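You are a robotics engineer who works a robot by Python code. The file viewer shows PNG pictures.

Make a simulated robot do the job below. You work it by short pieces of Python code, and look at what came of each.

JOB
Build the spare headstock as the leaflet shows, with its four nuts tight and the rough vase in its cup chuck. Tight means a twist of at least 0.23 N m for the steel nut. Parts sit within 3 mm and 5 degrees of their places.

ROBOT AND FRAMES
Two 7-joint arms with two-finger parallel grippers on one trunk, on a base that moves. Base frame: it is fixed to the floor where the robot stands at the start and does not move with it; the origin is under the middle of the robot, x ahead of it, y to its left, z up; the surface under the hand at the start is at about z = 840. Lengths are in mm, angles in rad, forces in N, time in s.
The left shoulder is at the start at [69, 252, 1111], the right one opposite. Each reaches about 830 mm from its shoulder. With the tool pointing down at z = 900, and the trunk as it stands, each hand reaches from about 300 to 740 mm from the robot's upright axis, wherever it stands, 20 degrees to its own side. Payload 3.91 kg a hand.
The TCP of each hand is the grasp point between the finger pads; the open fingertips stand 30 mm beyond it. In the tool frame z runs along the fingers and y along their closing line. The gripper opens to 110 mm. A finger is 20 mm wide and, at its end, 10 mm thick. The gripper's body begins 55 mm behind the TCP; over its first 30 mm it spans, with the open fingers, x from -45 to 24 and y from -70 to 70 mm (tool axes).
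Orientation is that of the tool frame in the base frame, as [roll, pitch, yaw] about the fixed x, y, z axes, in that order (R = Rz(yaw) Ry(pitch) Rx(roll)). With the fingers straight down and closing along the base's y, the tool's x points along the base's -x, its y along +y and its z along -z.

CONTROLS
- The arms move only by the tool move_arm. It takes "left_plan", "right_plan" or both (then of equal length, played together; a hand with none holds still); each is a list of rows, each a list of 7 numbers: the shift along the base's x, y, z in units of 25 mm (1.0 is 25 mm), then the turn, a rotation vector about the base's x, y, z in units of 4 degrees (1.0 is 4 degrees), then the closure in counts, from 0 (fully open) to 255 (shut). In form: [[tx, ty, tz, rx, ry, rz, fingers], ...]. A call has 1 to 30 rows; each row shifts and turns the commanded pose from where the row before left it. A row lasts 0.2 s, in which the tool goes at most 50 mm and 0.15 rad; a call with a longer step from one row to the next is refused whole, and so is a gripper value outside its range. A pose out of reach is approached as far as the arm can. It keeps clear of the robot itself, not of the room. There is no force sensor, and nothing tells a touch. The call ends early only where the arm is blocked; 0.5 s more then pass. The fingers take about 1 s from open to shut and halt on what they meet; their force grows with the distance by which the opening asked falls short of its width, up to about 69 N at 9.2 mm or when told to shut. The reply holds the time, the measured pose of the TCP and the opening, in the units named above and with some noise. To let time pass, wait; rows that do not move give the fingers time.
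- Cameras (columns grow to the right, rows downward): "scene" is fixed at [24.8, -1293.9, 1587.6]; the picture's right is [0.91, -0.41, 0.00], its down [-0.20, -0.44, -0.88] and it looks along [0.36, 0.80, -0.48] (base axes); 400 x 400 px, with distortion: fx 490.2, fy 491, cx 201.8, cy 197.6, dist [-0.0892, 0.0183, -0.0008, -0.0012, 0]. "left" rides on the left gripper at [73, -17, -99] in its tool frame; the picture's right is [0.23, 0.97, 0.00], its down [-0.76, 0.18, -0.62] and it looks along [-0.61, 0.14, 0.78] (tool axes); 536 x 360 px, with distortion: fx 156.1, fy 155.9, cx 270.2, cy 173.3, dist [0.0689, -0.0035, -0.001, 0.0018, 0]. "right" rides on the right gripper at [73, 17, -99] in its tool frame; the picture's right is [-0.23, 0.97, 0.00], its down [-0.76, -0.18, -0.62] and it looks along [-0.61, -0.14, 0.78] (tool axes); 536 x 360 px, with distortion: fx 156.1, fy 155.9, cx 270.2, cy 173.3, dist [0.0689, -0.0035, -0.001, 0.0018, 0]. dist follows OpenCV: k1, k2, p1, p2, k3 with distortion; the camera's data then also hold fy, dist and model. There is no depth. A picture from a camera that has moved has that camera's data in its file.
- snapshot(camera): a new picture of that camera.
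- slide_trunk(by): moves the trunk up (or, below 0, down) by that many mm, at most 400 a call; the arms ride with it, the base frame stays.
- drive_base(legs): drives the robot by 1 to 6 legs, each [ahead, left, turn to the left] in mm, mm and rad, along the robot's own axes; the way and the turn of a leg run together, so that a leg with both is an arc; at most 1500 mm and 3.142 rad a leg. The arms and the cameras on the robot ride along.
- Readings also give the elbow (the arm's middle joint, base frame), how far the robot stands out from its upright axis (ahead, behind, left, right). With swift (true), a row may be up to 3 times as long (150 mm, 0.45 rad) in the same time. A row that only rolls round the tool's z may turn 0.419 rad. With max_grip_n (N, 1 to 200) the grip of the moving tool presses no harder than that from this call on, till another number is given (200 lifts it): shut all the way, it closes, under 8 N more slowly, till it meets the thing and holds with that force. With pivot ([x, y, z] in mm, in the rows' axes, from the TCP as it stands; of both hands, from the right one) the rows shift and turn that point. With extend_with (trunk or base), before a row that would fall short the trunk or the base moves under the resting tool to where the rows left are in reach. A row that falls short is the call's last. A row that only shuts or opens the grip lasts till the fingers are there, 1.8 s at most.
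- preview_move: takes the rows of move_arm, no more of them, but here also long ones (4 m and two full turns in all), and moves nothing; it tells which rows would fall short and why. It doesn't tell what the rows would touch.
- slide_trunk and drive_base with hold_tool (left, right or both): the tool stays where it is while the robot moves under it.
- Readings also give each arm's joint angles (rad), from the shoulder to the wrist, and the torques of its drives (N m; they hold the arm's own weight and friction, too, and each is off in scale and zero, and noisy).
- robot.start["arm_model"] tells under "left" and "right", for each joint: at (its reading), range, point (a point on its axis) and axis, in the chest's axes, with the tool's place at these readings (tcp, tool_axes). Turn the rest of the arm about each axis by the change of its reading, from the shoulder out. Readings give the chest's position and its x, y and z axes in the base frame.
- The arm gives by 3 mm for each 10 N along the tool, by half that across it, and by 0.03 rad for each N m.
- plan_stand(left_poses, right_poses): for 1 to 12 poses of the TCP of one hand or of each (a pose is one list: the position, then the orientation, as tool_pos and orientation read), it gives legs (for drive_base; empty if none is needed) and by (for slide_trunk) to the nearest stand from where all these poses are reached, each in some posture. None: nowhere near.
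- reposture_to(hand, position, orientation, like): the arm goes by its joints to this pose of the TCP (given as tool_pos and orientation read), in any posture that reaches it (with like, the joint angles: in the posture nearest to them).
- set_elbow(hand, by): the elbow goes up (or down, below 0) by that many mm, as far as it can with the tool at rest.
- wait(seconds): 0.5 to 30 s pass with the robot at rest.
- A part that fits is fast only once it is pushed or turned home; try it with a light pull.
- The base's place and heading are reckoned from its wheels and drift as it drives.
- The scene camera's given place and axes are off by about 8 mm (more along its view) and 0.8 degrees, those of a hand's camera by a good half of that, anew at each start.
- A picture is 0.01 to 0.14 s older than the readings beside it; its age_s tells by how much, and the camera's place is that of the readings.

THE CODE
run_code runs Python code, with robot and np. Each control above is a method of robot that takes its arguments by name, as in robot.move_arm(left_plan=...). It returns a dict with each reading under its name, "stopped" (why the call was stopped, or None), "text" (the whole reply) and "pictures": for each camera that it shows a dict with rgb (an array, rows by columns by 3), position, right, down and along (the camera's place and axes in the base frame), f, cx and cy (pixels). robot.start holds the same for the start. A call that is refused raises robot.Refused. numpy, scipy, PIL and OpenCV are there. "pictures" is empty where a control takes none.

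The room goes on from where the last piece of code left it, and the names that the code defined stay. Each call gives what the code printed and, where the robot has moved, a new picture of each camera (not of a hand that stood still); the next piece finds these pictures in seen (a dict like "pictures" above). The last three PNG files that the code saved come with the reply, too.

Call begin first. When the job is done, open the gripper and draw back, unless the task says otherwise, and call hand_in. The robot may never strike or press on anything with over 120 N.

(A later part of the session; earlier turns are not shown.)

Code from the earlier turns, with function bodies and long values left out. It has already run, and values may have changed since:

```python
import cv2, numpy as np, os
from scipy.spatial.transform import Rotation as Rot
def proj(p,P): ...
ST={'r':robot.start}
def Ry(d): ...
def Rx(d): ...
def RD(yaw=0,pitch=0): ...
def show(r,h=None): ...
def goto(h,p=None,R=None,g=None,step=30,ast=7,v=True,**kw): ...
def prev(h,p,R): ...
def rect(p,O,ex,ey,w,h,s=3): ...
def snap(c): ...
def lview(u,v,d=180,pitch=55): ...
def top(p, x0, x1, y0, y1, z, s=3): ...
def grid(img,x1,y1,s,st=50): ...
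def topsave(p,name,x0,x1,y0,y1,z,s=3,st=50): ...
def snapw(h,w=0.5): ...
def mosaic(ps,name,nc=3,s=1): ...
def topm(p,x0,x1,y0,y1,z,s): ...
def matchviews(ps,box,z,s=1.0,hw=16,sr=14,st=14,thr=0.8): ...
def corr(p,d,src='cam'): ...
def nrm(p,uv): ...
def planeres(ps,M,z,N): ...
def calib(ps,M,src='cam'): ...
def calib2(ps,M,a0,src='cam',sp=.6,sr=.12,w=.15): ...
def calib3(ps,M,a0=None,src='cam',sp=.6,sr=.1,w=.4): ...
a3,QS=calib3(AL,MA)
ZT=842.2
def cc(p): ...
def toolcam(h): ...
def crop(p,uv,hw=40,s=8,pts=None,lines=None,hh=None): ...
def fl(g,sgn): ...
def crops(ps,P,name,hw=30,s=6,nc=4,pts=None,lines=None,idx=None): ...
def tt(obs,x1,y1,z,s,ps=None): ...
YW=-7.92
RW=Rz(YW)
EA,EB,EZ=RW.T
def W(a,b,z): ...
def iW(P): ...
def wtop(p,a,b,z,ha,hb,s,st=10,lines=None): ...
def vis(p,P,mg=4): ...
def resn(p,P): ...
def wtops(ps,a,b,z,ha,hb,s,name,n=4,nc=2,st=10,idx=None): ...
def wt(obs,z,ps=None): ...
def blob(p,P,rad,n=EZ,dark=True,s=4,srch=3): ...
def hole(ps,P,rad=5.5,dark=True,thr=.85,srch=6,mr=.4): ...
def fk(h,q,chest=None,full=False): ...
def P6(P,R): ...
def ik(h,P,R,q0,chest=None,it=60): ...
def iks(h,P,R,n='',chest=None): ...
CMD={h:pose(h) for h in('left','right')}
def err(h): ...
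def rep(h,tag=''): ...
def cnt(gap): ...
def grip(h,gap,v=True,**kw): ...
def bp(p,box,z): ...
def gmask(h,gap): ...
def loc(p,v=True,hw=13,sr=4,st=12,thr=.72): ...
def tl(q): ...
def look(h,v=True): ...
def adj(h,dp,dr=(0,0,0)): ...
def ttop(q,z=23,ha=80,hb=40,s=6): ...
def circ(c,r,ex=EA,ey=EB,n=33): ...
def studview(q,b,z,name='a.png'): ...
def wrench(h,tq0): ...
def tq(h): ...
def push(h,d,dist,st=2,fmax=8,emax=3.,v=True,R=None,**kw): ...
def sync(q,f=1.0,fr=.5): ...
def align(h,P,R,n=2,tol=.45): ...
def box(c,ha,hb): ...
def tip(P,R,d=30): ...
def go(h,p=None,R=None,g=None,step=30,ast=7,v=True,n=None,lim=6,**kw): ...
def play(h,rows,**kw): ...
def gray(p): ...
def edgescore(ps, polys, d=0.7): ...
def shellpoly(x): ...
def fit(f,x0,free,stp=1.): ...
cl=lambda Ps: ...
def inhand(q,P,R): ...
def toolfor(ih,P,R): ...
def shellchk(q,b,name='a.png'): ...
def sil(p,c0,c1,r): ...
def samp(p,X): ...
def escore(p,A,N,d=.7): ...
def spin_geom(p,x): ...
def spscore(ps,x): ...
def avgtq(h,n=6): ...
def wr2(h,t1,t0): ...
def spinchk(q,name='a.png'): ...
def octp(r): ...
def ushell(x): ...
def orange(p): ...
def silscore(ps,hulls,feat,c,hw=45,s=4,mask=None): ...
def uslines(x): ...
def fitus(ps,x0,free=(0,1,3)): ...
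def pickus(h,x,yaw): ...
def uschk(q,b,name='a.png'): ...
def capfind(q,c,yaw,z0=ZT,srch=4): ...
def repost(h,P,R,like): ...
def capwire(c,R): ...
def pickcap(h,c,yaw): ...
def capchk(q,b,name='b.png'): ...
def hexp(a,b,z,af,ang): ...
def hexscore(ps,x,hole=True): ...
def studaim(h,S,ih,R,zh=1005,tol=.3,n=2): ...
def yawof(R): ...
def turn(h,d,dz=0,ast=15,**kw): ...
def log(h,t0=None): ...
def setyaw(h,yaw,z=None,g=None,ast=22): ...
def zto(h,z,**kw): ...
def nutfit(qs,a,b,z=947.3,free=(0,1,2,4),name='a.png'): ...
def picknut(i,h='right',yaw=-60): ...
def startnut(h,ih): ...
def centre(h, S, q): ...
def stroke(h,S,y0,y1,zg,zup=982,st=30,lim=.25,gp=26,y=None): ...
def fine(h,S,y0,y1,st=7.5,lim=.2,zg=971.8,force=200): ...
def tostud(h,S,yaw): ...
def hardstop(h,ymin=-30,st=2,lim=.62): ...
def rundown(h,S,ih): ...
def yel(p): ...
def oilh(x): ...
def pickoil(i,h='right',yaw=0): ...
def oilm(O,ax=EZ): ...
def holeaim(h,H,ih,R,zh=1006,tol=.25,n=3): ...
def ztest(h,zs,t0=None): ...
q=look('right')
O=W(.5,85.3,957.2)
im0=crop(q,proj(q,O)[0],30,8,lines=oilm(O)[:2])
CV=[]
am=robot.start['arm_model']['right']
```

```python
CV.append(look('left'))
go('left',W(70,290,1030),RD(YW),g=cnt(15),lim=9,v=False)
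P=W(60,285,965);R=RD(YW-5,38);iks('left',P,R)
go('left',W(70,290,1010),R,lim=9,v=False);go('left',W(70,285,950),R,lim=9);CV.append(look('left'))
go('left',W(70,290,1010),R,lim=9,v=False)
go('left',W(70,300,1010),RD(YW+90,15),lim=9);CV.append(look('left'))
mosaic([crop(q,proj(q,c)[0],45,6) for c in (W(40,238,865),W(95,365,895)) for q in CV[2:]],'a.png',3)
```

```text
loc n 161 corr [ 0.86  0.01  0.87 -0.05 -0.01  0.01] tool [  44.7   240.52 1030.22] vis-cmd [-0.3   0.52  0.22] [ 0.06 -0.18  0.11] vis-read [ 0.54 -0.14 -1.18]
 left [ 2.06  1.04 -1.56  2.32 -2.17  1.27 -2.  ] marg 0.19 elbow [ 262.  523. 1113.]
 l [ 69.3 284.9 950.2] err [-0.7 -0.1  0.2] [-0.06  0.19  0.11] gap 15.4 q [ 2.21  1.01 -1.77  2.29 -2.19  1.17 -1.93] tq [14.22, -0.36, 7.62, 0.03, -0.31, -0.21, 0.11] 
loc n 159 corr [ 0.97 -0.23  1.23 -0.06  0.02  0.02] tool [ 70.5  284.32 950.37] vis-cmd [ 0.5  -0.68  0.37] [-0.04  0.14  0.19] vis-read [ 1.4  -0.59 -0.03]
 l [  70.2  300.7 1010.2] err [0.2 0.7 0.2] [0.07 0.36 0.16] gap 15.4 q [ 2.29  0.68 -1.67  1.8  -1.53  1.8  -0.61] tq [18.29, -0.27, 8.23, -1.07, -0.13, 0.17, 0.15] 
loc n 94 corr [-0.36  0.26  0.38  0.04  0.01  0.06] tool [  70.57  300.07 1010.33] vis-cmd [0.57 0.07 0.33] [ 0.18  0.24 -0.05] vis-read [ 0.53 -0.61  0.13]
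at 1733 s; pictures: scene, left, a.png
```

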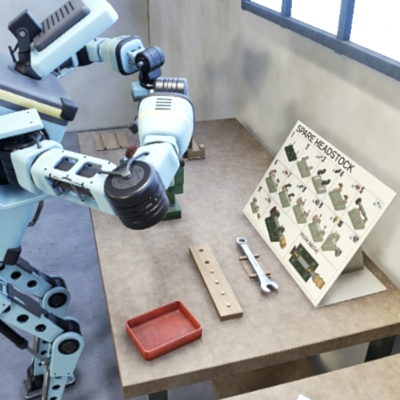

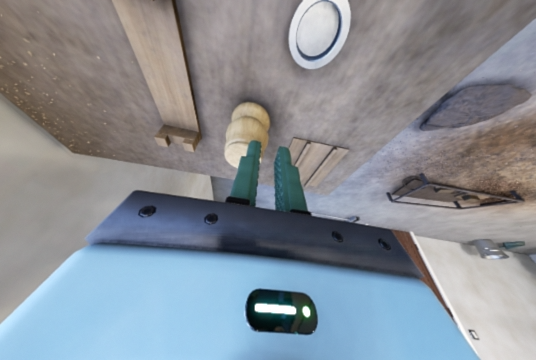

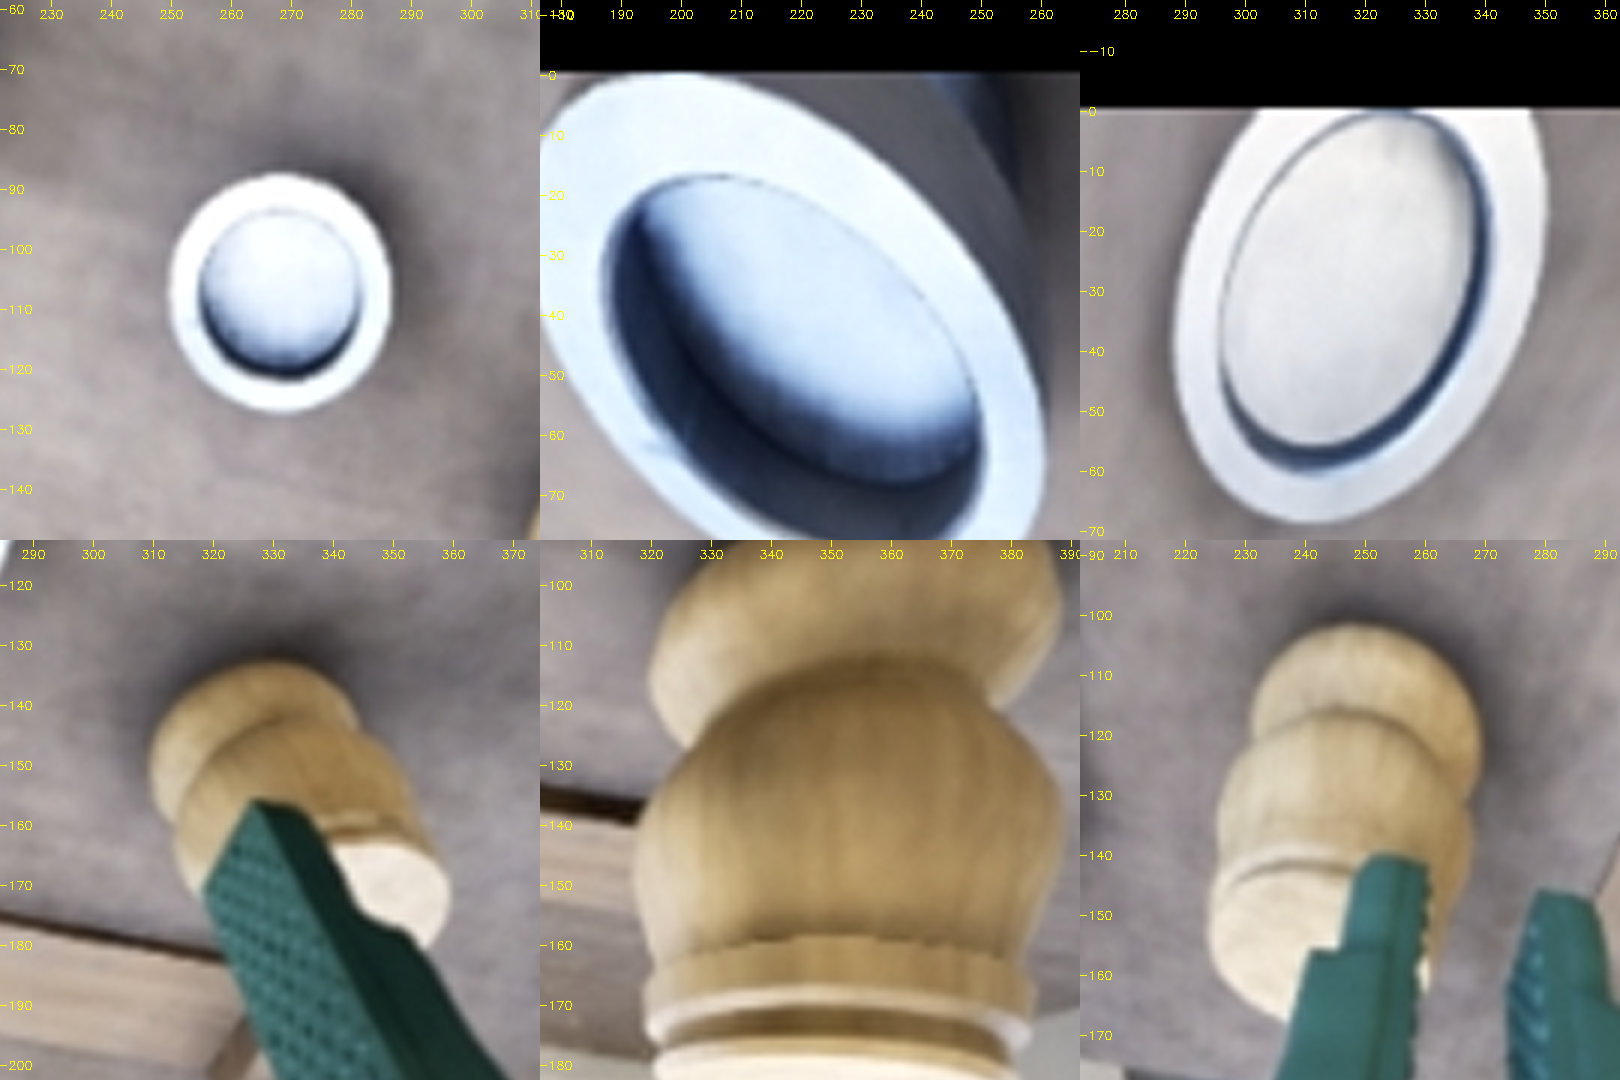

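```python
def cscore(ps,c,r,ax=EZ,d=.7,n=60):
    ex=np.cross([.1,.95,.3],ax);ex/=np.linalg.norm(ex);ey=np.cross(ax,ex)
    A=circ(c,r,ex,ey,n+1)[:-1];N=(A-c)/r
    return sum(escore(p,A,N,d) for p in ps)
for q in CV:q['mask']=gmask('left',q['gap'])
f=lambda x:cscore(CV,W(*x[:3]),x[3],d=x[5])+cscore(CV,W(*x[:3]),x[4],d=x[5])
best=max((fit(f,[a,b,z,28,20.5,2.],range(5),2) for a in(38,42) for b in(236,240) for z in(874,880)),key=lambda t:t[1]);x=best[0];x[5]=.7
CX,s=fit(f,x,range(5),.7);print(CX,s)
def rectv(p,c,up,hw,z0,z1,s=6):
    v=c-p['position'];v=v-up*(v@up);v/=np.linalg.norm(v);ex=np.cross(v,up)
    im=rect(p,c-hw*ex+z1*up,ex,-up,2*hw,z1-z0,s).copy()
    for z in range(int(np.ceil(z0/10))*10,int(z1),10):
        y=int((z1-z)*s);cv2.line(im,(0,y),(10,y),(255,255,0),1);cv2.putText(im,str(z),(12,y+4),0,.4,(255,255,0),1)
    for u in range(-int(hw//10)*10,int(hw),10):
        xx=int((u+hw)*s);cv2.line(im,(xx,0),(xx,10),(255,255,0),1);cv2.putText(im,str(u),(xx-8,22),0,.4,(255,255,0),1)
    return im
mosaic([crop(q,proj(q,W(*CX[:3]))[0],45,6,lines=[circ(W(*CX[:3]),CX[3]),circ(W(*CX[:3]),CX[4]),circ(W(*CX[:3])-12*EZ,CX[4])]) for q in CV[1:4]],'a.png',3)
allv=QS+CV
c=W(CX[0],CX[1],ZT)
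el=lambda p,c:np.degrees(np.arcsin((p['position']-c)[2]/np.linalg.norm(p['position']-c)))
cand=[(i,round(el(p,c+20*EZ)),round(resn(p,c),2)) for i,p in enumerate(allv) if vis(p,c+20*EZ,6)];print(cand)
```

```text
[ 41.67 239.72 881.39  28.21  21.03   0.7 ] 3684.863627628974
[(1, 40, np.float64(0.49)), (7, 33, np.float64(0.36)), (8, 35, np.float64(0.34)), (11, 57, np.float64(0.45)), (12, 83, np.float64(0.47)), (13, 61, np.float64(0.61)), (14, 61, np.float64(0.42)), (15, 53, np.float64(0.42)), (17, 61, np.float64(0.4)), (18, 58, np.float64(0.41)), (20, 72, np.float64(0.45)), (21, 75, np.float64(0.36)), (22, 80, np.float64(0.64)), (23, 72, np.float64(0.67)), (24, 74, np.float64(0.58)), (25, 50, np.float64(1.21)), (26, 75, np.float64(0.89))]
at 1733 s; pictures: a.png
```

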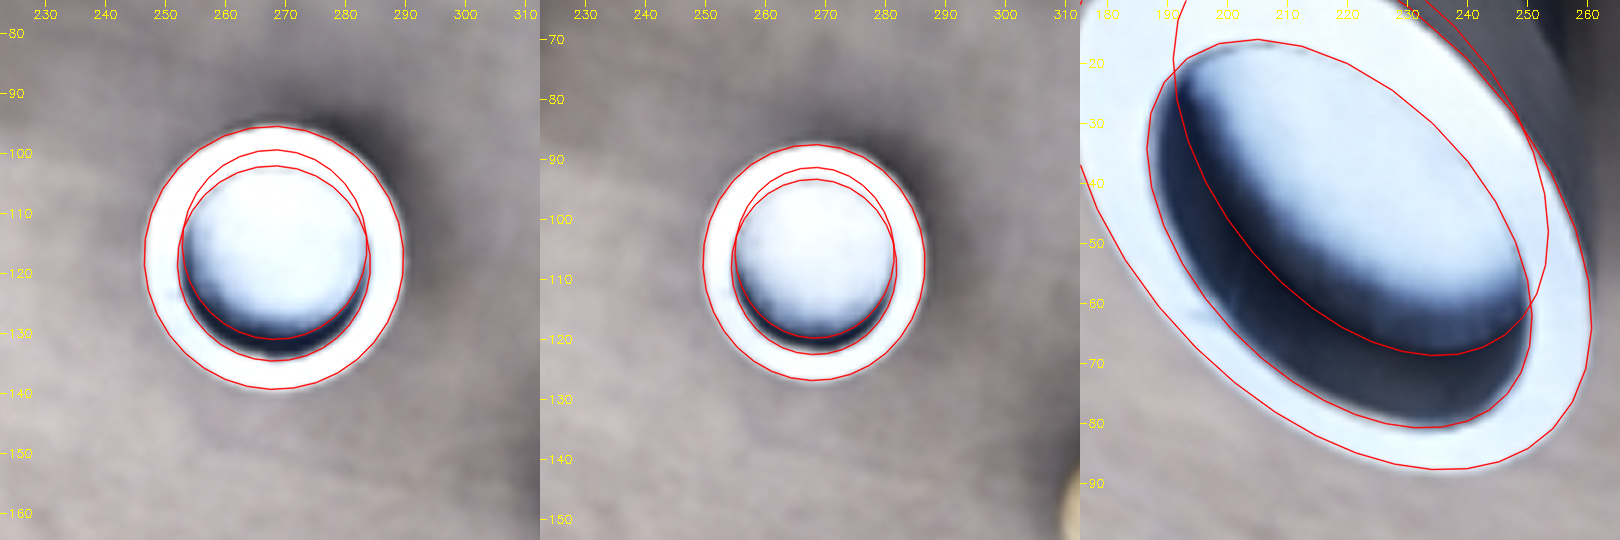

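```python
cC=W(CX[0],CX[1],CX[2])
R=RD(YW)
go('left',W(60,270,1030),R,g=cnt(76),lim=9,v=False);sync(look('left'),1,.7)
P=cC+0.8*-EB;P[2]=975;q=align('left',P,R,1)
P[2]=925;q=align('left',P,R,1);q['mask']=gmask('left',q['gap'])
x,s=fit(lambda x:cscore([q],W(*x[:3]),x[3])+cscore([q],W(*x[:3]),x[4]),CX,[0,1],.7);print(x,s)
mosaic([crop(q,proj(q,cC)[0],45,6,lines=[circ(W(*x[:3]),x[3]),circ(W(*x[:3]),x[4])])],'a.png',1)
```

```text
loc n 123 corr [ 0.03 -0.45 -0.1  -0.1   0.04  0.08] tool [  59.29  269.31 1029.65] vis-cmd [-0.71 -0.69 -0.35] [ 0.13 -0.08  0.12] vis-read [ 0.82  0.12 -0.05]
loc n 117 corr [ 0.16  0.07  1.27 -0.08 -0.03 -0.05] tool [ 42.07 238.7  974.79] vis-cmd [ 0.4  -0.22 -0.21] [ 0.16 -0.13  0.13] vis-read [ 1.21  0.43 -0.31]
loc n 110 corr [ 0.85  0.46 -0.35  0.04 -0.02 -0.05] tool [ 40.91 239.15 975.  ] vis-cmd [-0.76  0.23 -0.  ] [ 0.12 -0.16  0.12] vis-read [0.16 0.09 0.2 ]
loc n 69 corr [ 0.26 -0.03  0.08 -0.1  -0.01  0.01] tool [ 41.76 238.98 924.94] vis-cmd [ 0.1   0.06 -0.06] [ 0.13 -0.1   0.1 ] vis-read [-1.74 -0.57 -1.06]
[ 41.55 239.82 881.39  28.21  21.03   0.7 ] 836.9736964600938
at 1742 s; pictures: scene, left, a.png
```

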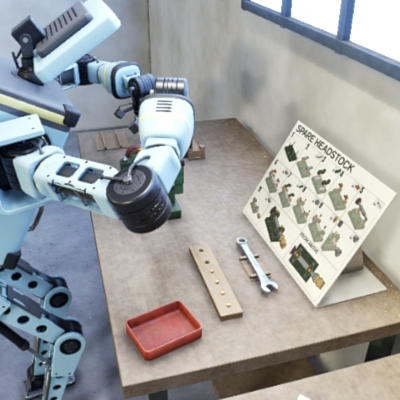

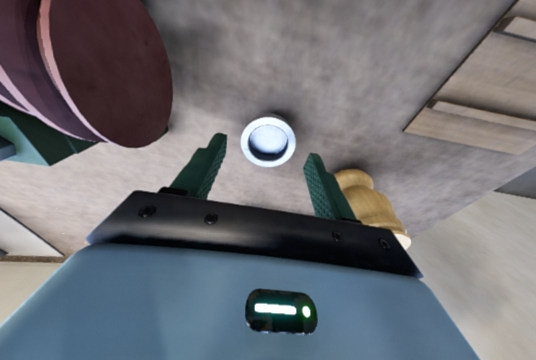

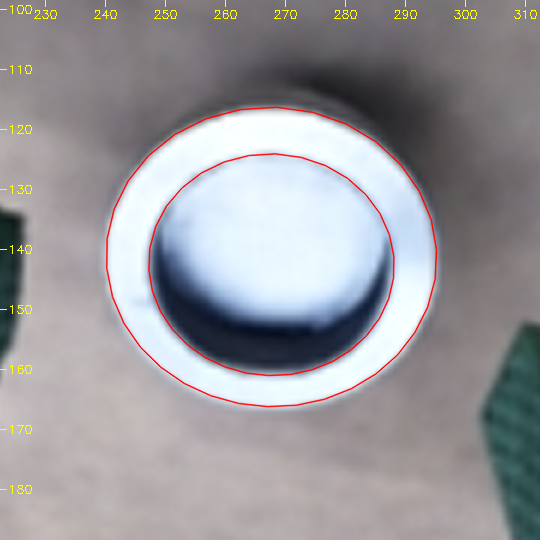

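```python
ok=push('left',-EZ,33,5.5,fmax=7,emax=3,v=False);assert ok
q=look('left');ihc=inhand(q,W(*x[:3]),RW);print(ihc[0])
go('left',g=255,max_grip_n=60);t0=tq('left')
go('left',CMD['left'][0]+15*EZ,step=5);print(wrench('left',t0))
go('left',CMD['left'][0]+130*EZ,step=20);q=look('left')
C=q['vp']+q['vR']@ihc[0];q['mask']=gmask('left',q['gap'])
mosaic([crop(q,proj(q,C)[0],45,6,lines=[circ(C,CX[3]),circ(C,CX[4])])],'a.png',1)
```

```text
loc n 49 corr [ 0.58 -0.43  0.26 -0.13 -0.    0.03] tool [ 41.47 238.89 892.18] vis-cmd [-0.2  -0.03  0.18] [ 0.14 -0.14  0.05] vis-read [ 0.81 -0.86 -0.22]
[-0.06  0.9  10.79]
 l [ 40.6 240.1 892.5] err [-1.1  1.1  0.5] [-0.21 -0.    0.09] gap 54.8 q [ 2.03  0.72 -1.59  1.95 -1.62  1.53 -2.05] tq [16.88, 0.88, 8.34, -0.07, 0.21, -0.07, 0.13] 
 l [ 41.2 239.5 906.9] err [-0.5  0.6 -0.1] [-0.21  0.06  0.09] gap 54.8 q [ 2.06  0.72 -1.59  1.96 -1.59  1.54 -2.05] tq [18.11, 0.62, 9.28, -0.19, 0.12, 0.08, 0.15] 
[-0.66  0.47 -3.06 -0.26 -0.11 -0.02]
 l [  41.6  240.6 1036.9] err [-0.   1.7 -0.1] [-0.21  0.06  0.09] gap 54.8 q [ 2.26  0.7  -1.45  1.89 -1.36  1.75 -2.06] tq [18.55, -0.13, 9.4, -1.39, 0.19, 0.07, 0.16] 
loc n 93 corr [-0.49 -0.04 -0.28 -0.04  0.04 -0.02] tool [  41.31  239.92 1037.17] vis-cmd [-0.36  1.    0.17] [-0.26  0.06  0.13] vis-read [-0.14 -0.65 -0.13]
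at 1750 s; pictures: scene, left, a.png
```

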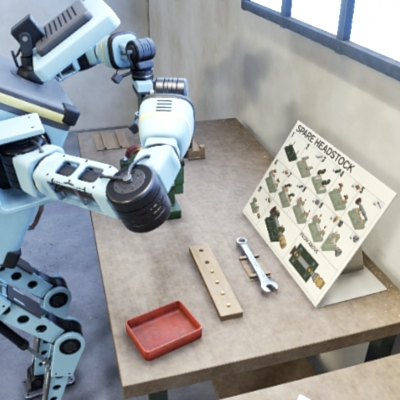

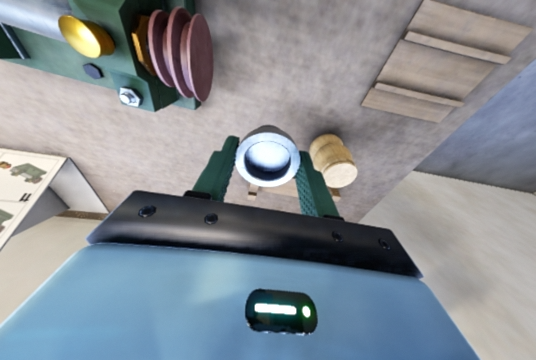

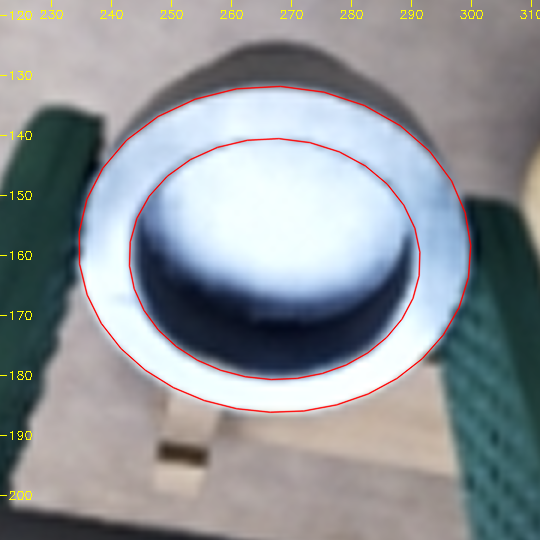

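```python
RA=lambda d:Rot.from_rotvec(np.radians(d)*EA).as_matrix()
RB=lambda d:Rot.from_rotvec(np.radians(d)*EB).as_matrix()
def pathik(h,poses,q=None,P0=None,n=12,v=True):
    q=np.array(ST['r'][h+'_joint angles'] if q is None else q,float);p0,R0=fk(h,q)
    for P,R in poses:
        rv=Rot.from_matrix(R@R0.T).as_rotvec();em=0;mm=9
        for t in np.linspace(0,1,n+1)[1:]:
            q,e,m,el=ik(h,p0+t*(P-p0),Rot.from_rotvec(t*rv).as_matrix()@R0,q,it=22);em=max(em,e);mm=min(mm,m)
        if v:print(h,iW(P).round(),q.round(2),'err %.1f marg %.2f'%(em,mm),'elbow',iW(el).round())
        p0,R0=P,R
    return q
PL=W(110,60,1075);RL=RA(-70)@RD(YW+20)
pathik('left',[(PL,RL)])
PR=W(110,-60,1045);RR=RD(YW-90,-50)
pathik('right',[(W(60,-200,1060),RD(YW-90)),(PR,RR)])
PR2=W(100,-70,1075);RR2=RD(YW-90,-85)
pathik('right',[(W(60,-200,1060),RD(YW-90)),(PR2,RR2)])
pathik('right',[(W(60,-200,1060),RD(YW-90)),(W(0,-200,1000),RD(YW-90,-60)),(W(0,-160,925),RD(YW-90,-60)),(W(0,-250,925),RD(YW-90,-60)),(W(0,-250,925),RD(YW-90,-80)),(W(0,-160,925),RD(YW-90,-80))])
pathik('right',[(W(160,0,1000),RD(YW-90)),(W(160,0,885),RD(YW-90,30))])
```

```text
left [ 110.   60. 1075.] [ 1.72  0.48 -0.97  1.66 -1.1   1.03 -1.97] err 0.0 marg 0.41 elbow [ -94.  437. 1020.]
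right [  60. -200. 1060.] [ 2.48  1.01 -1.61  2.05 -1.24  1.73 -0.37] err 0.0 marg 0.24 elbow [ -75. -471. 1190.]
right [ 110.  -60. 1045.] [ 1.91  0.96 -1.2   1.94 -1.17  1.05 -0.52] err 0.0 marg 0.32 elbow [ -49. -458. 1088.]
right [  60. -200. 1060.] [ 2.48  1.01 -1.61  2.05 -1.24  1.73 -0.37] err 0.0 marg 0.24 elbow [ -75. -471. 1190.]
right [ 100.  -70. 1075.] [ 1.52  1.07 -0.95  2.   -0.61  0.68 -1.11] err 0.0 marg 0.34 elbow [ -97. -490. 1033.]
right [  60. -200. 1060.] [ 2.48  1.01 -1.61  2.05 -1.24  1.73 -0.37] err 0.0 marg 0.24 elbow [ -75. -471. 1190.]
right [  -0. -200. 1000.] [ 1.66  1.62 -1.23  2.27 -0.68  0.86 -1.17] err 0.0 marg 0.24 elbow [-236. -562. 1117.]
right [   0. -160.  925.] [ 1.37  1.48 -1.16  2.28 -0.87  0.67 -1.17] err 0.0 marg 0.23 elbow [-199. -552. 1083.]
right [   0. -250.  925.] [ 1.24  1.68 -1.11  2.15 -0.53  0.85 -1.59] err 0.0 marg 0.24 elbow [-247. -564. 1129.]
right [   0. -250.  925.] [ 1.22  1.63 -1.25  2.02 -0.08  0.97 -2.06] err 0.0 marg 0.38 elbow [-237. -563. 1111.]
right [   0. -160.  925.] [ 1.05  1.45 -1.02  2.17 -0.24  0.68 -1.87] err 0.0 marg 0.34 elbow [-205. -552. 1066.]
right [ 160.    0. 1000.] [ 2.33  0.36 -1.72  1.45 -1.33  1.55 -0.36] err 0.0 marg 0.27 elbow [  26. -278. 1190.]
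right [160.   0. 885.] [ 2.21  0.02 -2.01  1.18 -1.44  1.72 -0.34] err 0.0 marg 0.29 elbow [  30. -168. 1145.]
at 1750 s; pictures: none, as the robot has not moved
```

```python
go('left',W(110,180,1075),RD(YW+20),lim=9,v=False)
go('left',W(130,60,1075),RA(-88)@RD(YW+20),lim=9)
go('right',W(90,-220,1060),RD(YW-90),lim=9,v=False)
go('right',W(130,-60,1040),RD(YW-90,-85),lim=9)
qr=look('right');ql=look('left')
def chuckm(C,d,H=39.2):
    ex=np.cross([.2,.1,.9],d) if abs(d[2])<.8 else np.cross(EB,d);ex/=np.linalg.norm(ex);ey=np.cross(d,ex)
    return [circ(C,28,ex,ey),circ(C+17*d,28,ex,ey),circ(C+H*d,17,ex,ey),circ(C+H*d,10.5,ex,ey)]
C=ql['vp']+ql['vR']@ihc[0];d=-ql['vR']@ihc[1]@[0,0,1]
mosaic([crop(qr,proj(qr,C+30*d)[0],40,9),crop(qr,proj(qr,C+30*d)[0],40,9,lines=chuckm(C,d))],'a.png',2)
```

```text
l [ 130.3   61.3 1074.3] err [ 0.3  1.3 -0.7] [-0.1  -0.05 -0.08] gap 54.8 q [ 1.57  0.44 -0.9   1.56 -0.86  0.92 -2.27] tq [21.04, 0.59, 8.72, 3.97, 1.2, -0.75, 0.21] 
 r [ 129.7  -59.5 1040.6] err [-0.3  0.5  0.6] [-0.09 -0.09  0.17] gap 109.9 q [ 1.5   0.99 -0.98  1.87 -0.61  0.72 -1.2 ] tq [14.59, 4.64, 7.96, 2.11, 0.66, -0.48, 0.03] 
loc n 30 corr [ 1.17  0.38  0.98  0.08 -0.09 -0.06] tool [ 129.54  -57.83 1041.31] vis-cmd [-0.46  2.17  1.31] [-0.13 -0.11  0.16] vis-read [0.16 2.05 0.91]
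loc: few 9
at 1762 s; pictures: scene, right, left, a.png
```

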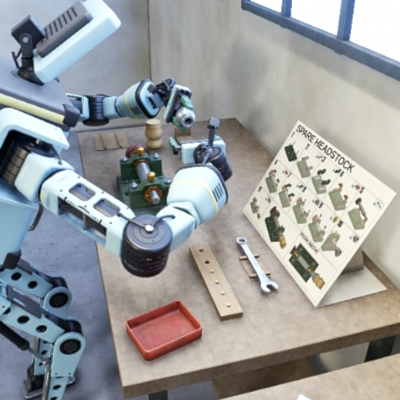

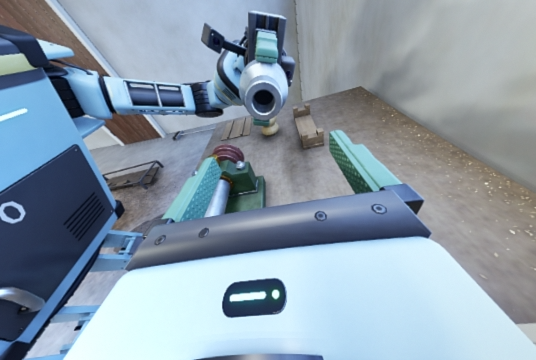

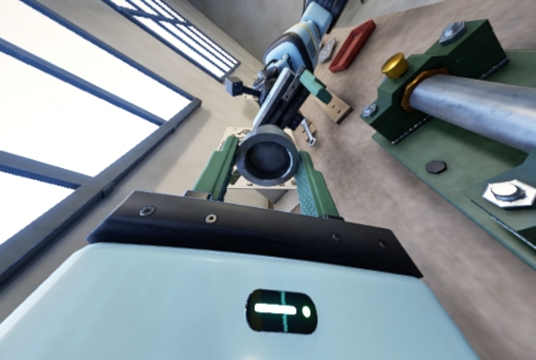

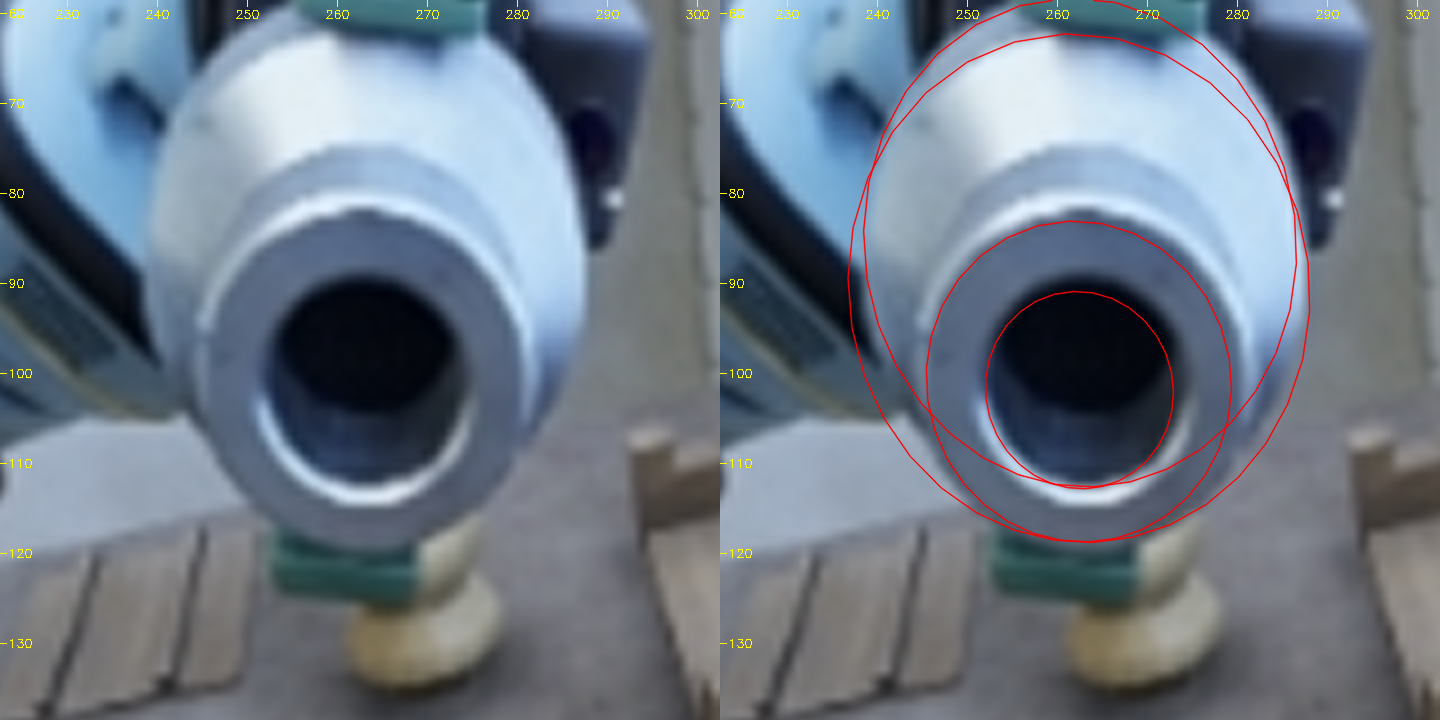

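```python
go('right',W(130,-70,1020),RD(YW-90,-88),lim=9,v=False)
go('left',W(130,40,1110),RD(YW+90),lim=9)
qr=look('right');ql=look('left')
C=ql['vp']+ql['vR']@ihc[0];d=-ql['vR']@ihc[1]@[0,0,1]
mosaic([rectv(qr,C,-d,45,-55,15,8),crop(qr,proj(qr,C+20*d)[0],35,8,lines=chuckm(C,d))],'a.png',2)
```

```text
l [ 130.2   40.7 1110.6] err [0.2 0.7 0.6] [-0.11  0.15  0.17] gap 54.8 q [ 2.5  -0.   -1.66  1.1  -1.14  1.69 -0.59] tq [21.45, 4.32, 7.16, -3.12, 0.02, -0.11, 0.17] 
loc n 19 corr [ 0.4   1.04  1.15  0.11 -0.03 -0.01] tool [ 130.24  -69.24 1021.84] vis-cmd [0.24 0.76 1.84] [0.03 0.13 0.07] vis-read [0.83 1.74 0.84]
loc n 88 corr [ 0.3   0.72  0.2   0.06 -0.02  0.01] tool [ 131.12   41.04 1111.4 ] vis-cmd [1.12 1.04 1.4 ] [-0.34  0.13  0.07] vis-read [0.73 0.01 0.7 ]
at 1767 s; pictures: scene, right, left, a.png
```

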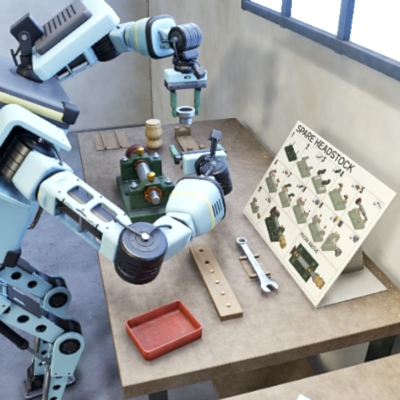

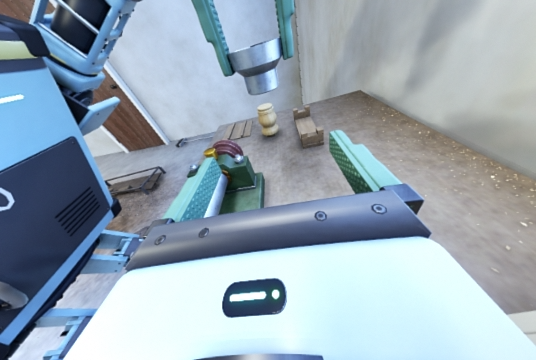

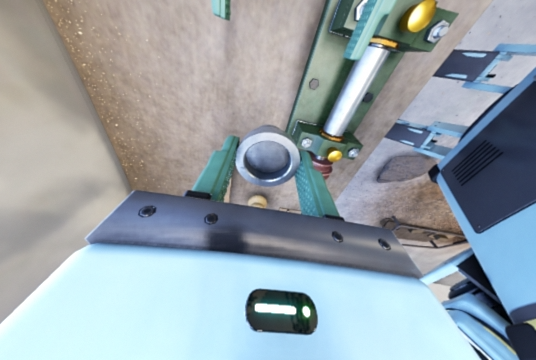

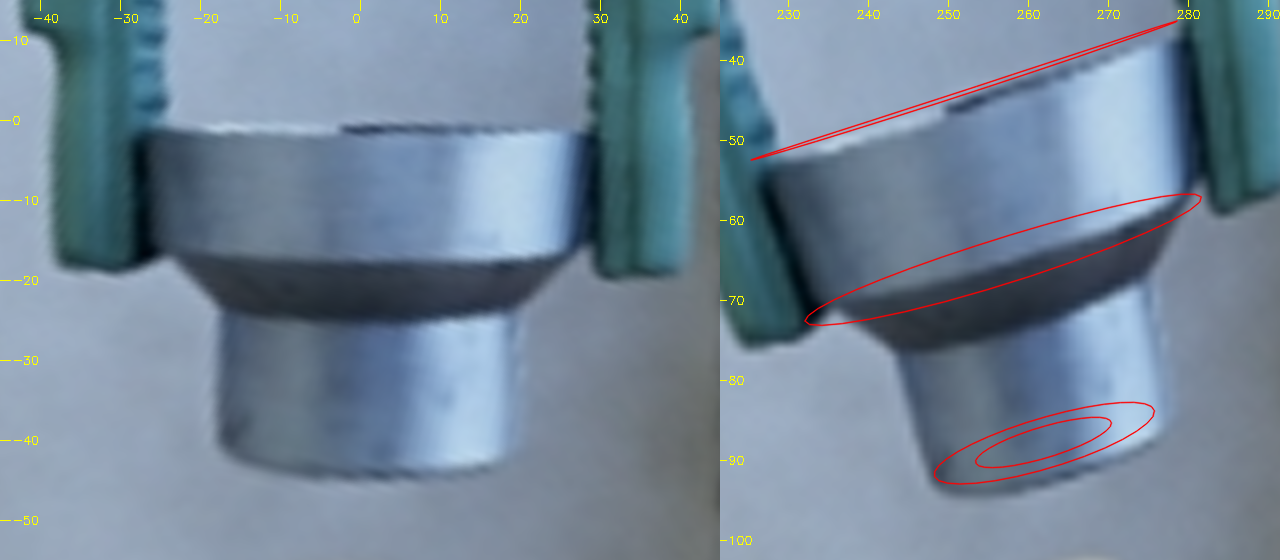

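```python
go('right',W(90,-220,1060),RD(YW-90),lim=9,v=False)
pathik('left',[(W(160,10,892),RD(YW+90))])
go('left',W(160,10,1000),RD(YW+90),lim=9);sync(look('left'),1,.8)
go('left',W(160,10,915),RD(YW+90),lim=9,v=False);sync(look('left'),1,.8)
go('left',W(160,10,899),RD(YW+90),lim=9,v=False)
ok=push('left',-EZ,9,1.5,fmax=5,emax=2.8);q=look('left')
```

```text
left [160.  10. 892.] [ 2.1  -0.1  -1.7   1.05 -1.49  1.47 -0.57] err 0.0 marg 0.31 elbow [ -31.  251. 1112.]
 l [ 160.4   10.4 1000.5] err [0.4 0.4 0.5] [-0.23  0.09 -0.06] gap 54.8 q [ 2.33 -0.11 -1.73  1.01 -1.25  1.55 -0.62] tq [22.62, 3.13, 7.36, -2.32, 0.05, -0.14, 0.22] 
loc n 67 corr [-0.03  0.63  0.32  0.03 -0.01  0.05] tool [ 160.2    11.63 1000.89] vis-cmd [0.2  1.63 0.89] [-0.36  0.08  0.07] vis-read [-0.05  0.88 -0.01]
loc n 31 corr [ 0.09  1.4   0.19  0.05 -0.    0.02] tool [159.78   9.24 915.22] vis-cmd [-0.22 -0.76  0.22] [0.24 0.04 0.13] vis-read [ 0.52  0.84 -0.28]
  [160.   10.  897.5] err [ 0.1 -0.3 -0.5] [ 0.1  0.  -0.5] F [0. 0. 0.] M [0. 0. 0.]
  [160.  10. 896.] err [ 0.1  1.4 -0.8] [ 0.1  0.  -0.5] F [-0.8  0.3  0.8] M [-0.02 -0.12 -0.03]
  [160.   10.  894.5] err [-0.2 -0.   0.5] [ 0.1  0.  -0.5] F [ 1.4 -1.   0.6] M [0.21 0.2  0.01]
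  [160.  10. 893.] err [1.1 0.9 0.1] [ 0.1  0.1 -0.5] F [ 1.7 -1.1  0.2] M [ 0.22  0.31 -0.04]
  [160.   10.  891.5] err [1.2 0.9 1.1] [ 0.1  0.  -0.5] F [-0.4 -0.5  2.6] M [ 0.17 -0.07 -0.02]
  [160.  10. 890.] err [1.2 1.  2.6] [-0.1 -0.1 -0.5] F [ 1.7 -1.1  8.5] M [ 0.42  0.42 -0.03]
  contact
loc n 26 corr [-0.2   0.27 -0.72  0.    0.04  0.02] tool [160.6   10.86 892.82] vis-cmd [0.6  0.86 2.82] [-0.11 -0.05 -0.45] vis-read [-0.72  0.57  0.62]
at 1778 s; pictures: scene, right, left
```

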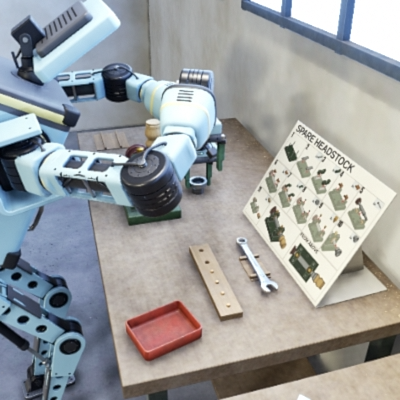

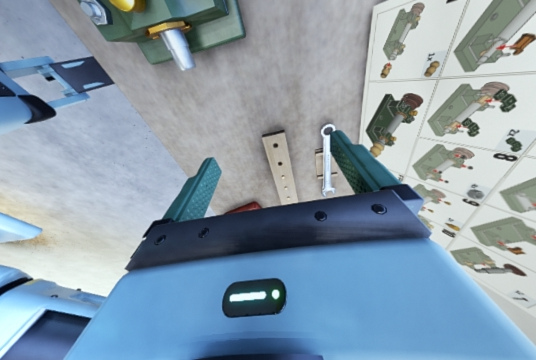

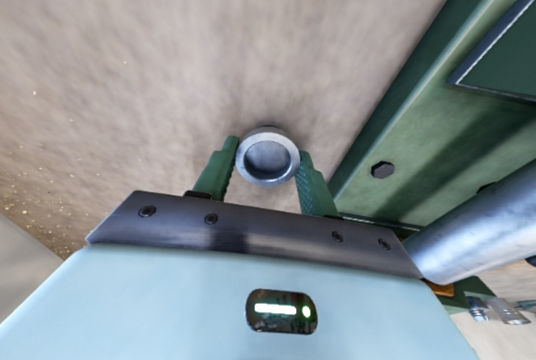

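```python
zto('left',892);grip('left',76);zto('left',940);q=look('left');CS=[q];zto('left',1060)
go('left',W(110,330,1080),RD(YW+20),lim=9,v=False)
NS=[]
RDST=RD(YW-90,-60)
go('right',W(0,-230,1010),RDST,lim=9,g=cnt(76));NS.append(look('right'));sync(NS[-1],1,.7)
go('right',W(0,-185,930),RDST,lim=9);NS.append(look('right'))
def nosem(x):
    a,b,z,r=x;return [circ(W(a,b,z),r-1,EA,EZ),circ(W(a,b+1,z),r,EA,EZ),circ(W(a,b+20,z),r,EA,EZ),circ(W(a,b+20,z),12.5,EA,EZ)]
NX=[0,-140.3,921.3,10]
mosaic([crop(q,proj(q,W(0,-130,921))[0],32,9,lines=nosem(NX)*k) for q in NS for k in(0,1)],'a.png',2)
```

```text
l [159.9  10.6 891. ] err [-0.1  0.6 -1. ] [-0.06 -0.03 -0.28] gap 75.6 q [ 2.16 -0.11 -1.82  1.04 -1.36  1.39 -0.6 ] tq [20.35, 0.62, 6.78, -1.91, 0.1, 0.07, 0.09] 
loc n 55 corr [ 0.4   2.04 -0.15  0.06 -0.03  0.04] tool [160.84  10.51 940.16] vis-cmd [0.84 0.51 0.16] [ 0.08 -0.   -0.39] vis-read [0.26 0.02 0.36]
 r [  -1.6 -230.1 1010.7] err [-1.6 -0.1  0.7] [0.1  0.13 0.02] gap 75.9 q [ 1.81  1.69 -1.34  2.23 -0.61  0.97 -1.23] tq [6.66, 3.93, 6.72, 0.08, 0.59, -0.44, 0.05] 
loc n 48 corr [ 0.01  1.34  0.54  0.08 -0.03 -0.05] tool [   0.   -227.52 1011.2 ] vis-cmd [0.   2.48 1.2 ] [ 0.04  0.11 -0.1 ] vis-read [1.69 2.74 0.5 ]
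 r [  -1.8 -187.6  930. ] err [-1.8 -2.6  0. ] [ 0.1   0.1  -0.03] gap 75.9 q [ 1.66  1.56 -1.45  2.26 -0.73  0.72 -1.31] tq [7.7, 4.62, 6.19, 1.47, 0.45, -0.35, 0.16] 
loc n 63 corr [ 0.63  1.24  0.03  0.1  -0.07 -0.07] tool [  -0.89 -184.74  930.71] vis-cmd [-0.89  0.26  0.71] [ 0.1   0.02 -0.11] vis-read [0.88 2.83 0.51]
at 1792 s; pictures: scene, right, left, a.png
```

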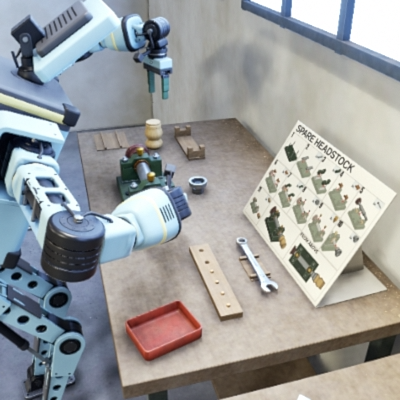

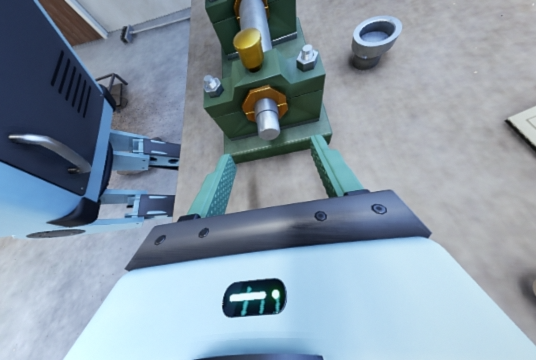

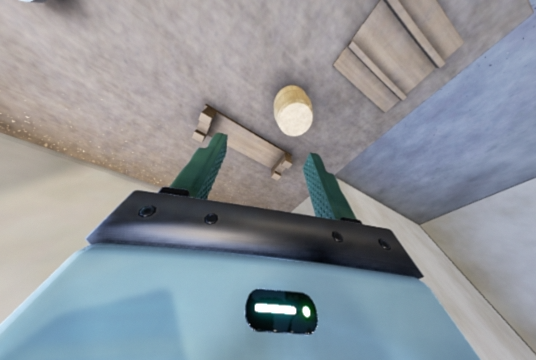

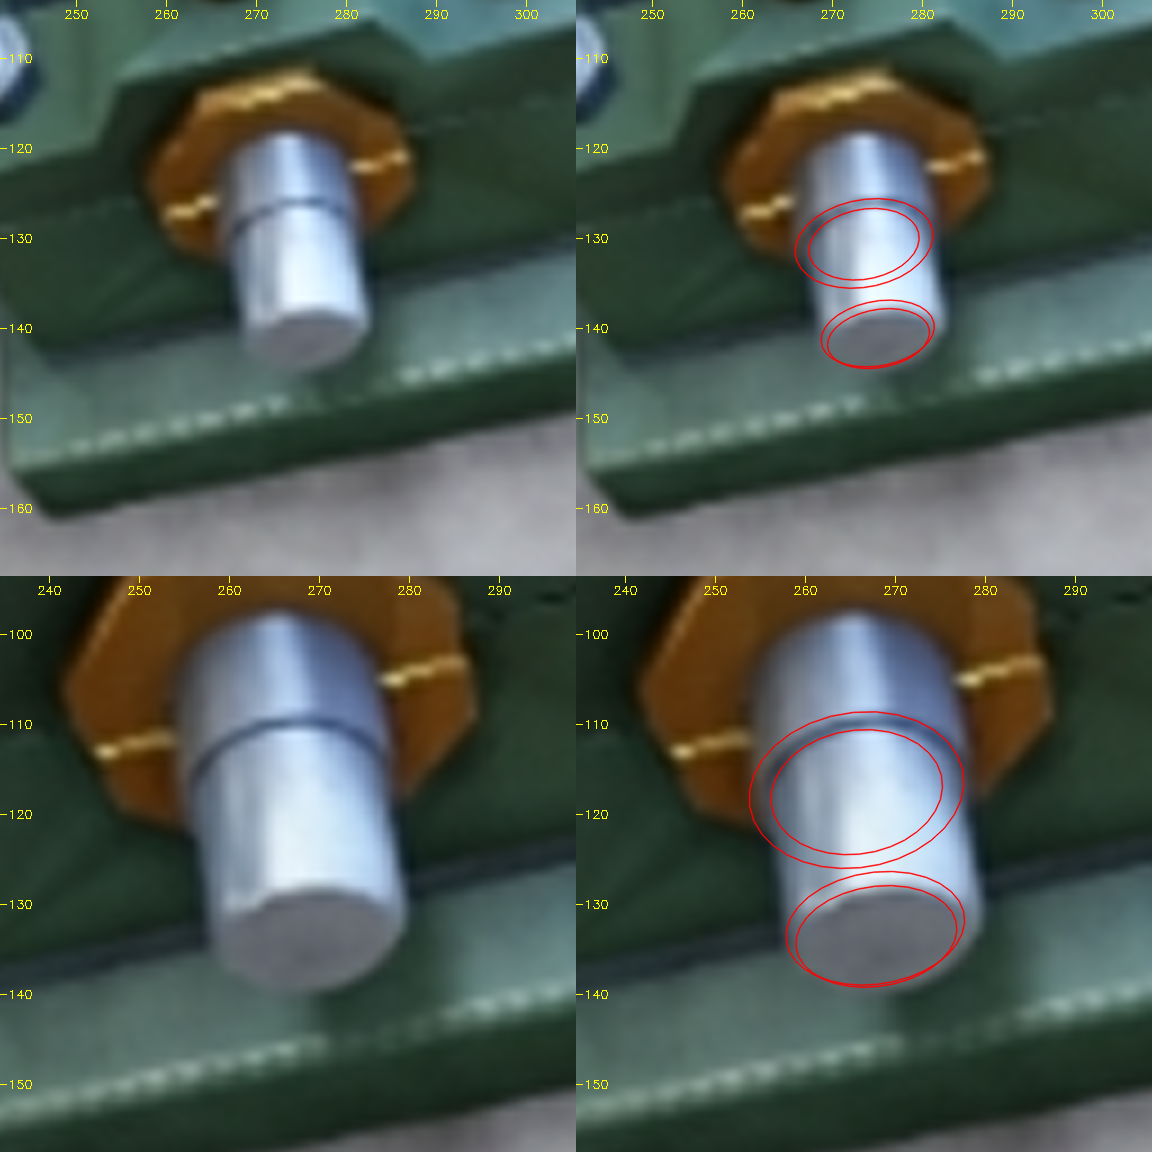

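```python
go('right',W(0,-185,935),RD(YW-90,-78),lim=9);NS.append(look('right'))
go('right',W(0,-200,1010),RDST,lim=9,v=False)
go('right',W(0,-190,1030),RD(YW-20,0),lim=9,g=0);NS.append(look('right'))
for q in NS:q['mask']=gmask('right',q['gap'])
def cylscore(ps,c0,c1,r,d=.7):
    s=0
    for p in ps:
        for A,B,n in sil(p,c0,c1,r):
            X=A+(B-A)*np.linspace(0,1,20)[:,None];s+=escore(p,X,np.tile(n,(20,1)),d)
    return s
f=lambda x:cscore(NS,W(*x[:3]),x[3],EB,n=30)+cylscore(NS,W(x[0],x[1]+3,x[2]),W(x[0],x[1]+17,x[2]),x[4])
NX,s=fit(f,[1,-140.7,921.3,9.7,11],range(5),.7);print(NX,s)
def nosem(x):
    a,b,z,r0,r=x;return [circ(W(a,b,z),r0,EA,EZ),circ(W(a,b+1.3,z),r,EA,EZ),circ(W(a,b+20,z),r,EA,EZ),circ(W(a,b+20,z),12.5,EA,EZ)]
mosaic([crop(q,proj(q,W(0,-130,921))[0],30,9,lines=nosem(NX)) for q in NS],'a.png',2)
```

```text
r [  -0.7 -187.3  934.6] err [-0.7 -2.3 -0.4] [ 0.15 -0.11  0.06] gap 75.9 q [ 1.55  1.55 -1.51  2.16 -0.18  0.75 -1.9 ] tq [7.89, 6.58, 6.48, 2.13, 0.48, 0.19, 0.15] 
loc: few 9
 r [  -0.5 -192.8 1031.4] err [-0.5 -2.8  1.4] [ 0.1  -0.16  0.1 ] gap 109.7 q [ 2.05  1.04 -1.15  2.3  -1.31  1.88 -1.36] tq [12.63, -0.3, 6.0, -0.94, -0.16, 0.01, 0.12] 
loc n 293 corr [-0.41  0.71  0.04  0.01  0.07 -0.08] tool [  -0.3  -191.12 1029.93] vis-cmd [-0.3  -1.12 -0.07] [0.07 0.06 0.04] vis-read [ 0.12  1.81 -1.07]
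[   0.77 -140.63  921.19   10.44   10.76] 1009.1419327796159
at 1798 s; pictures: scene, right, a.png
```

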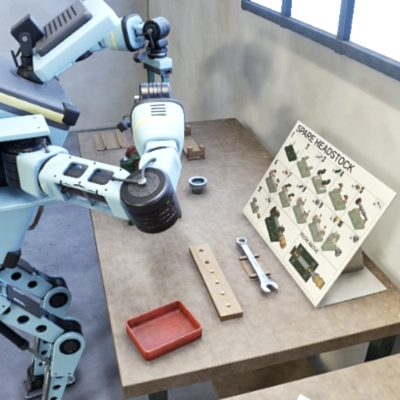

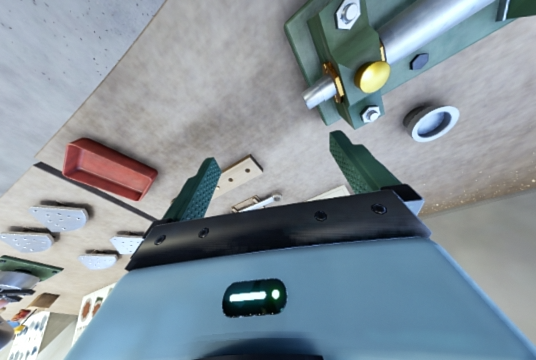

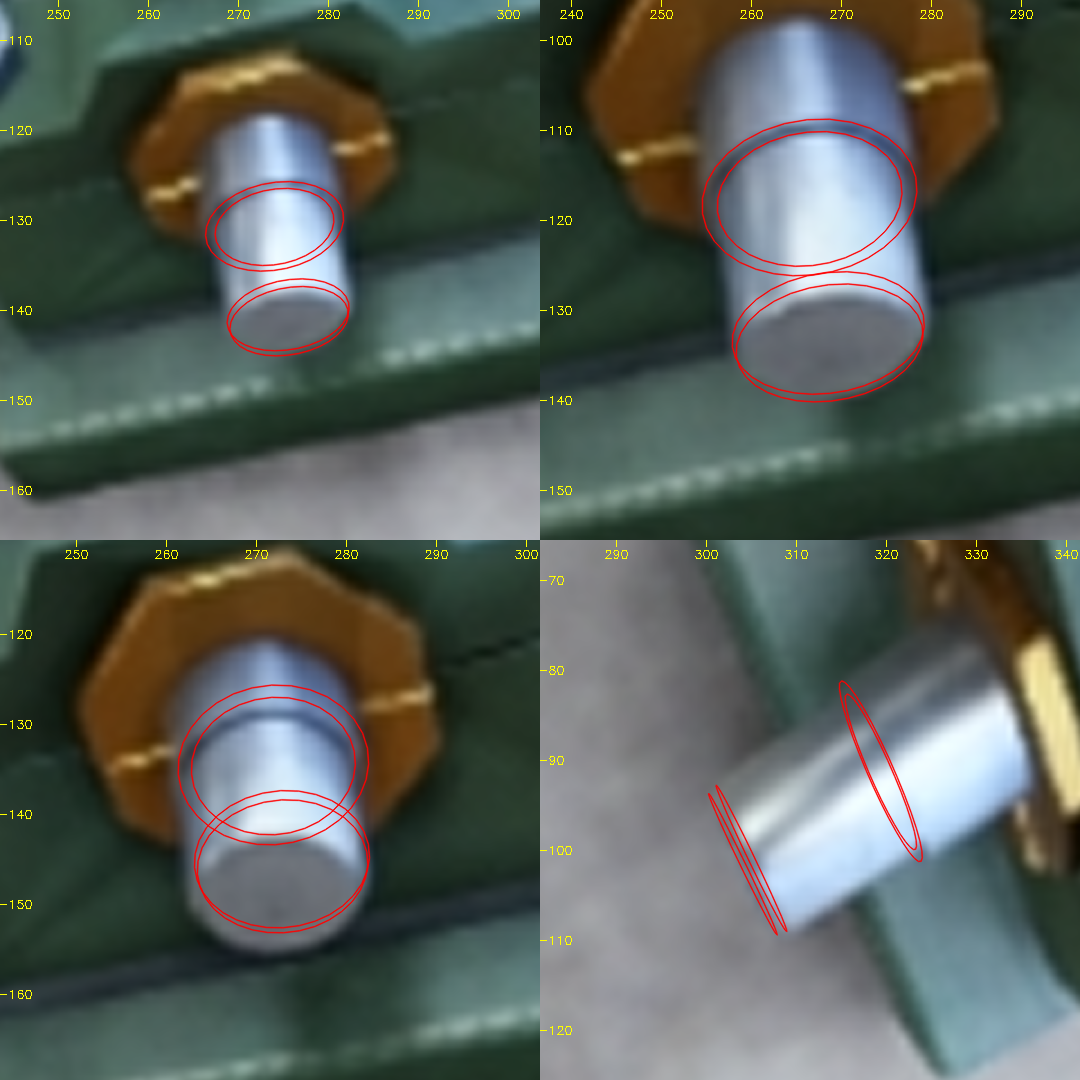

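```python
RP=RD(YW-90,30)
go('right',W(110,-80,1060),RD(YW-90),lim=9,v=False,g=cnt(78))
go('right',W(160,40,1000),RP,lim=9);q=look('right');sync(q,1,.7);CS.append(q)
c0=W(160,10,874.4)
q=align('right',tip(c0,RP,15+55),RP,1);CS.append(q)
for q_ in CS:q_['mask']=gmask(q_['hand'],q_['gap'])
rim=lambda ps,x,d=.7:cscore(ps,W(*x[:3]),28.1,d=d)+cscore(ps,W(*x[:3]),21.0,d=d)
x,s=fit(lambda x:rim(CS,x,2),[160,10,881.4],[0,1],1.5);x,s=fit(lambda x:rim(CS,x),x,[0,1,2],.7);print(x,s)
x1,s=fit(lambda x:rim([q],x),np.r_[x[:2],881.3],[0,1],.7);print(x1,s)
mosaic([crop(q_,proj(q_,W(*x))[0],45,6,lines=chuckm(W(*x),-EZ)[:1]+[circ(W(*x),21)]) for q_ in CS],'a.png',3)
```

```text
r [ 158.9   37.5 1000.2] err [-1.1 -2.5  0.2] [ 0.21 -0.08 -0.1 ] gap 79.4 q [ 2.39 -0.08 -1.96  1.04 -1.29  1.87 -0.44] tq [19.24, 1.99, 4.65, -3.04, -0.31, 0.42, 0.03] 
loc n 68 corr [ 0.29 -0.61  1.17 -0.09 -0.07  0.03] tool [159.41  37.12 999.65] vis-cmd [-0.59 -2.88 -0.35] [ 0.04 -0.04 -0.03] vis-read [ 0.48 -0.51 -0.15]
loc n 40 corr [-0.45 -1.91  0.83 -0.05  0.02 -0.03] tool [158.68  45.13 934.91] vis-cmd [-1.32  0.13 -0.11] [-0.04  0.06 -0.02] vis-read [-0.42 -0.7   0.31]
loc n 61 corr [-0.51 -0.93  1.18  0.01 -0.06  0.01] tool [161.05  45.15 934.83] vis-cmd [ 1.05  0.15 -0.2 ] [ 0.07  0.09 -0.06] vis-read [-1.38 -0.03  0.33]
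[160.41  10.4  880.82] 1356.2825323889017
[160.88  10.26 881.3 ] 307.4724710174879
at 1807 s; pictures: scene, right, a.png
```

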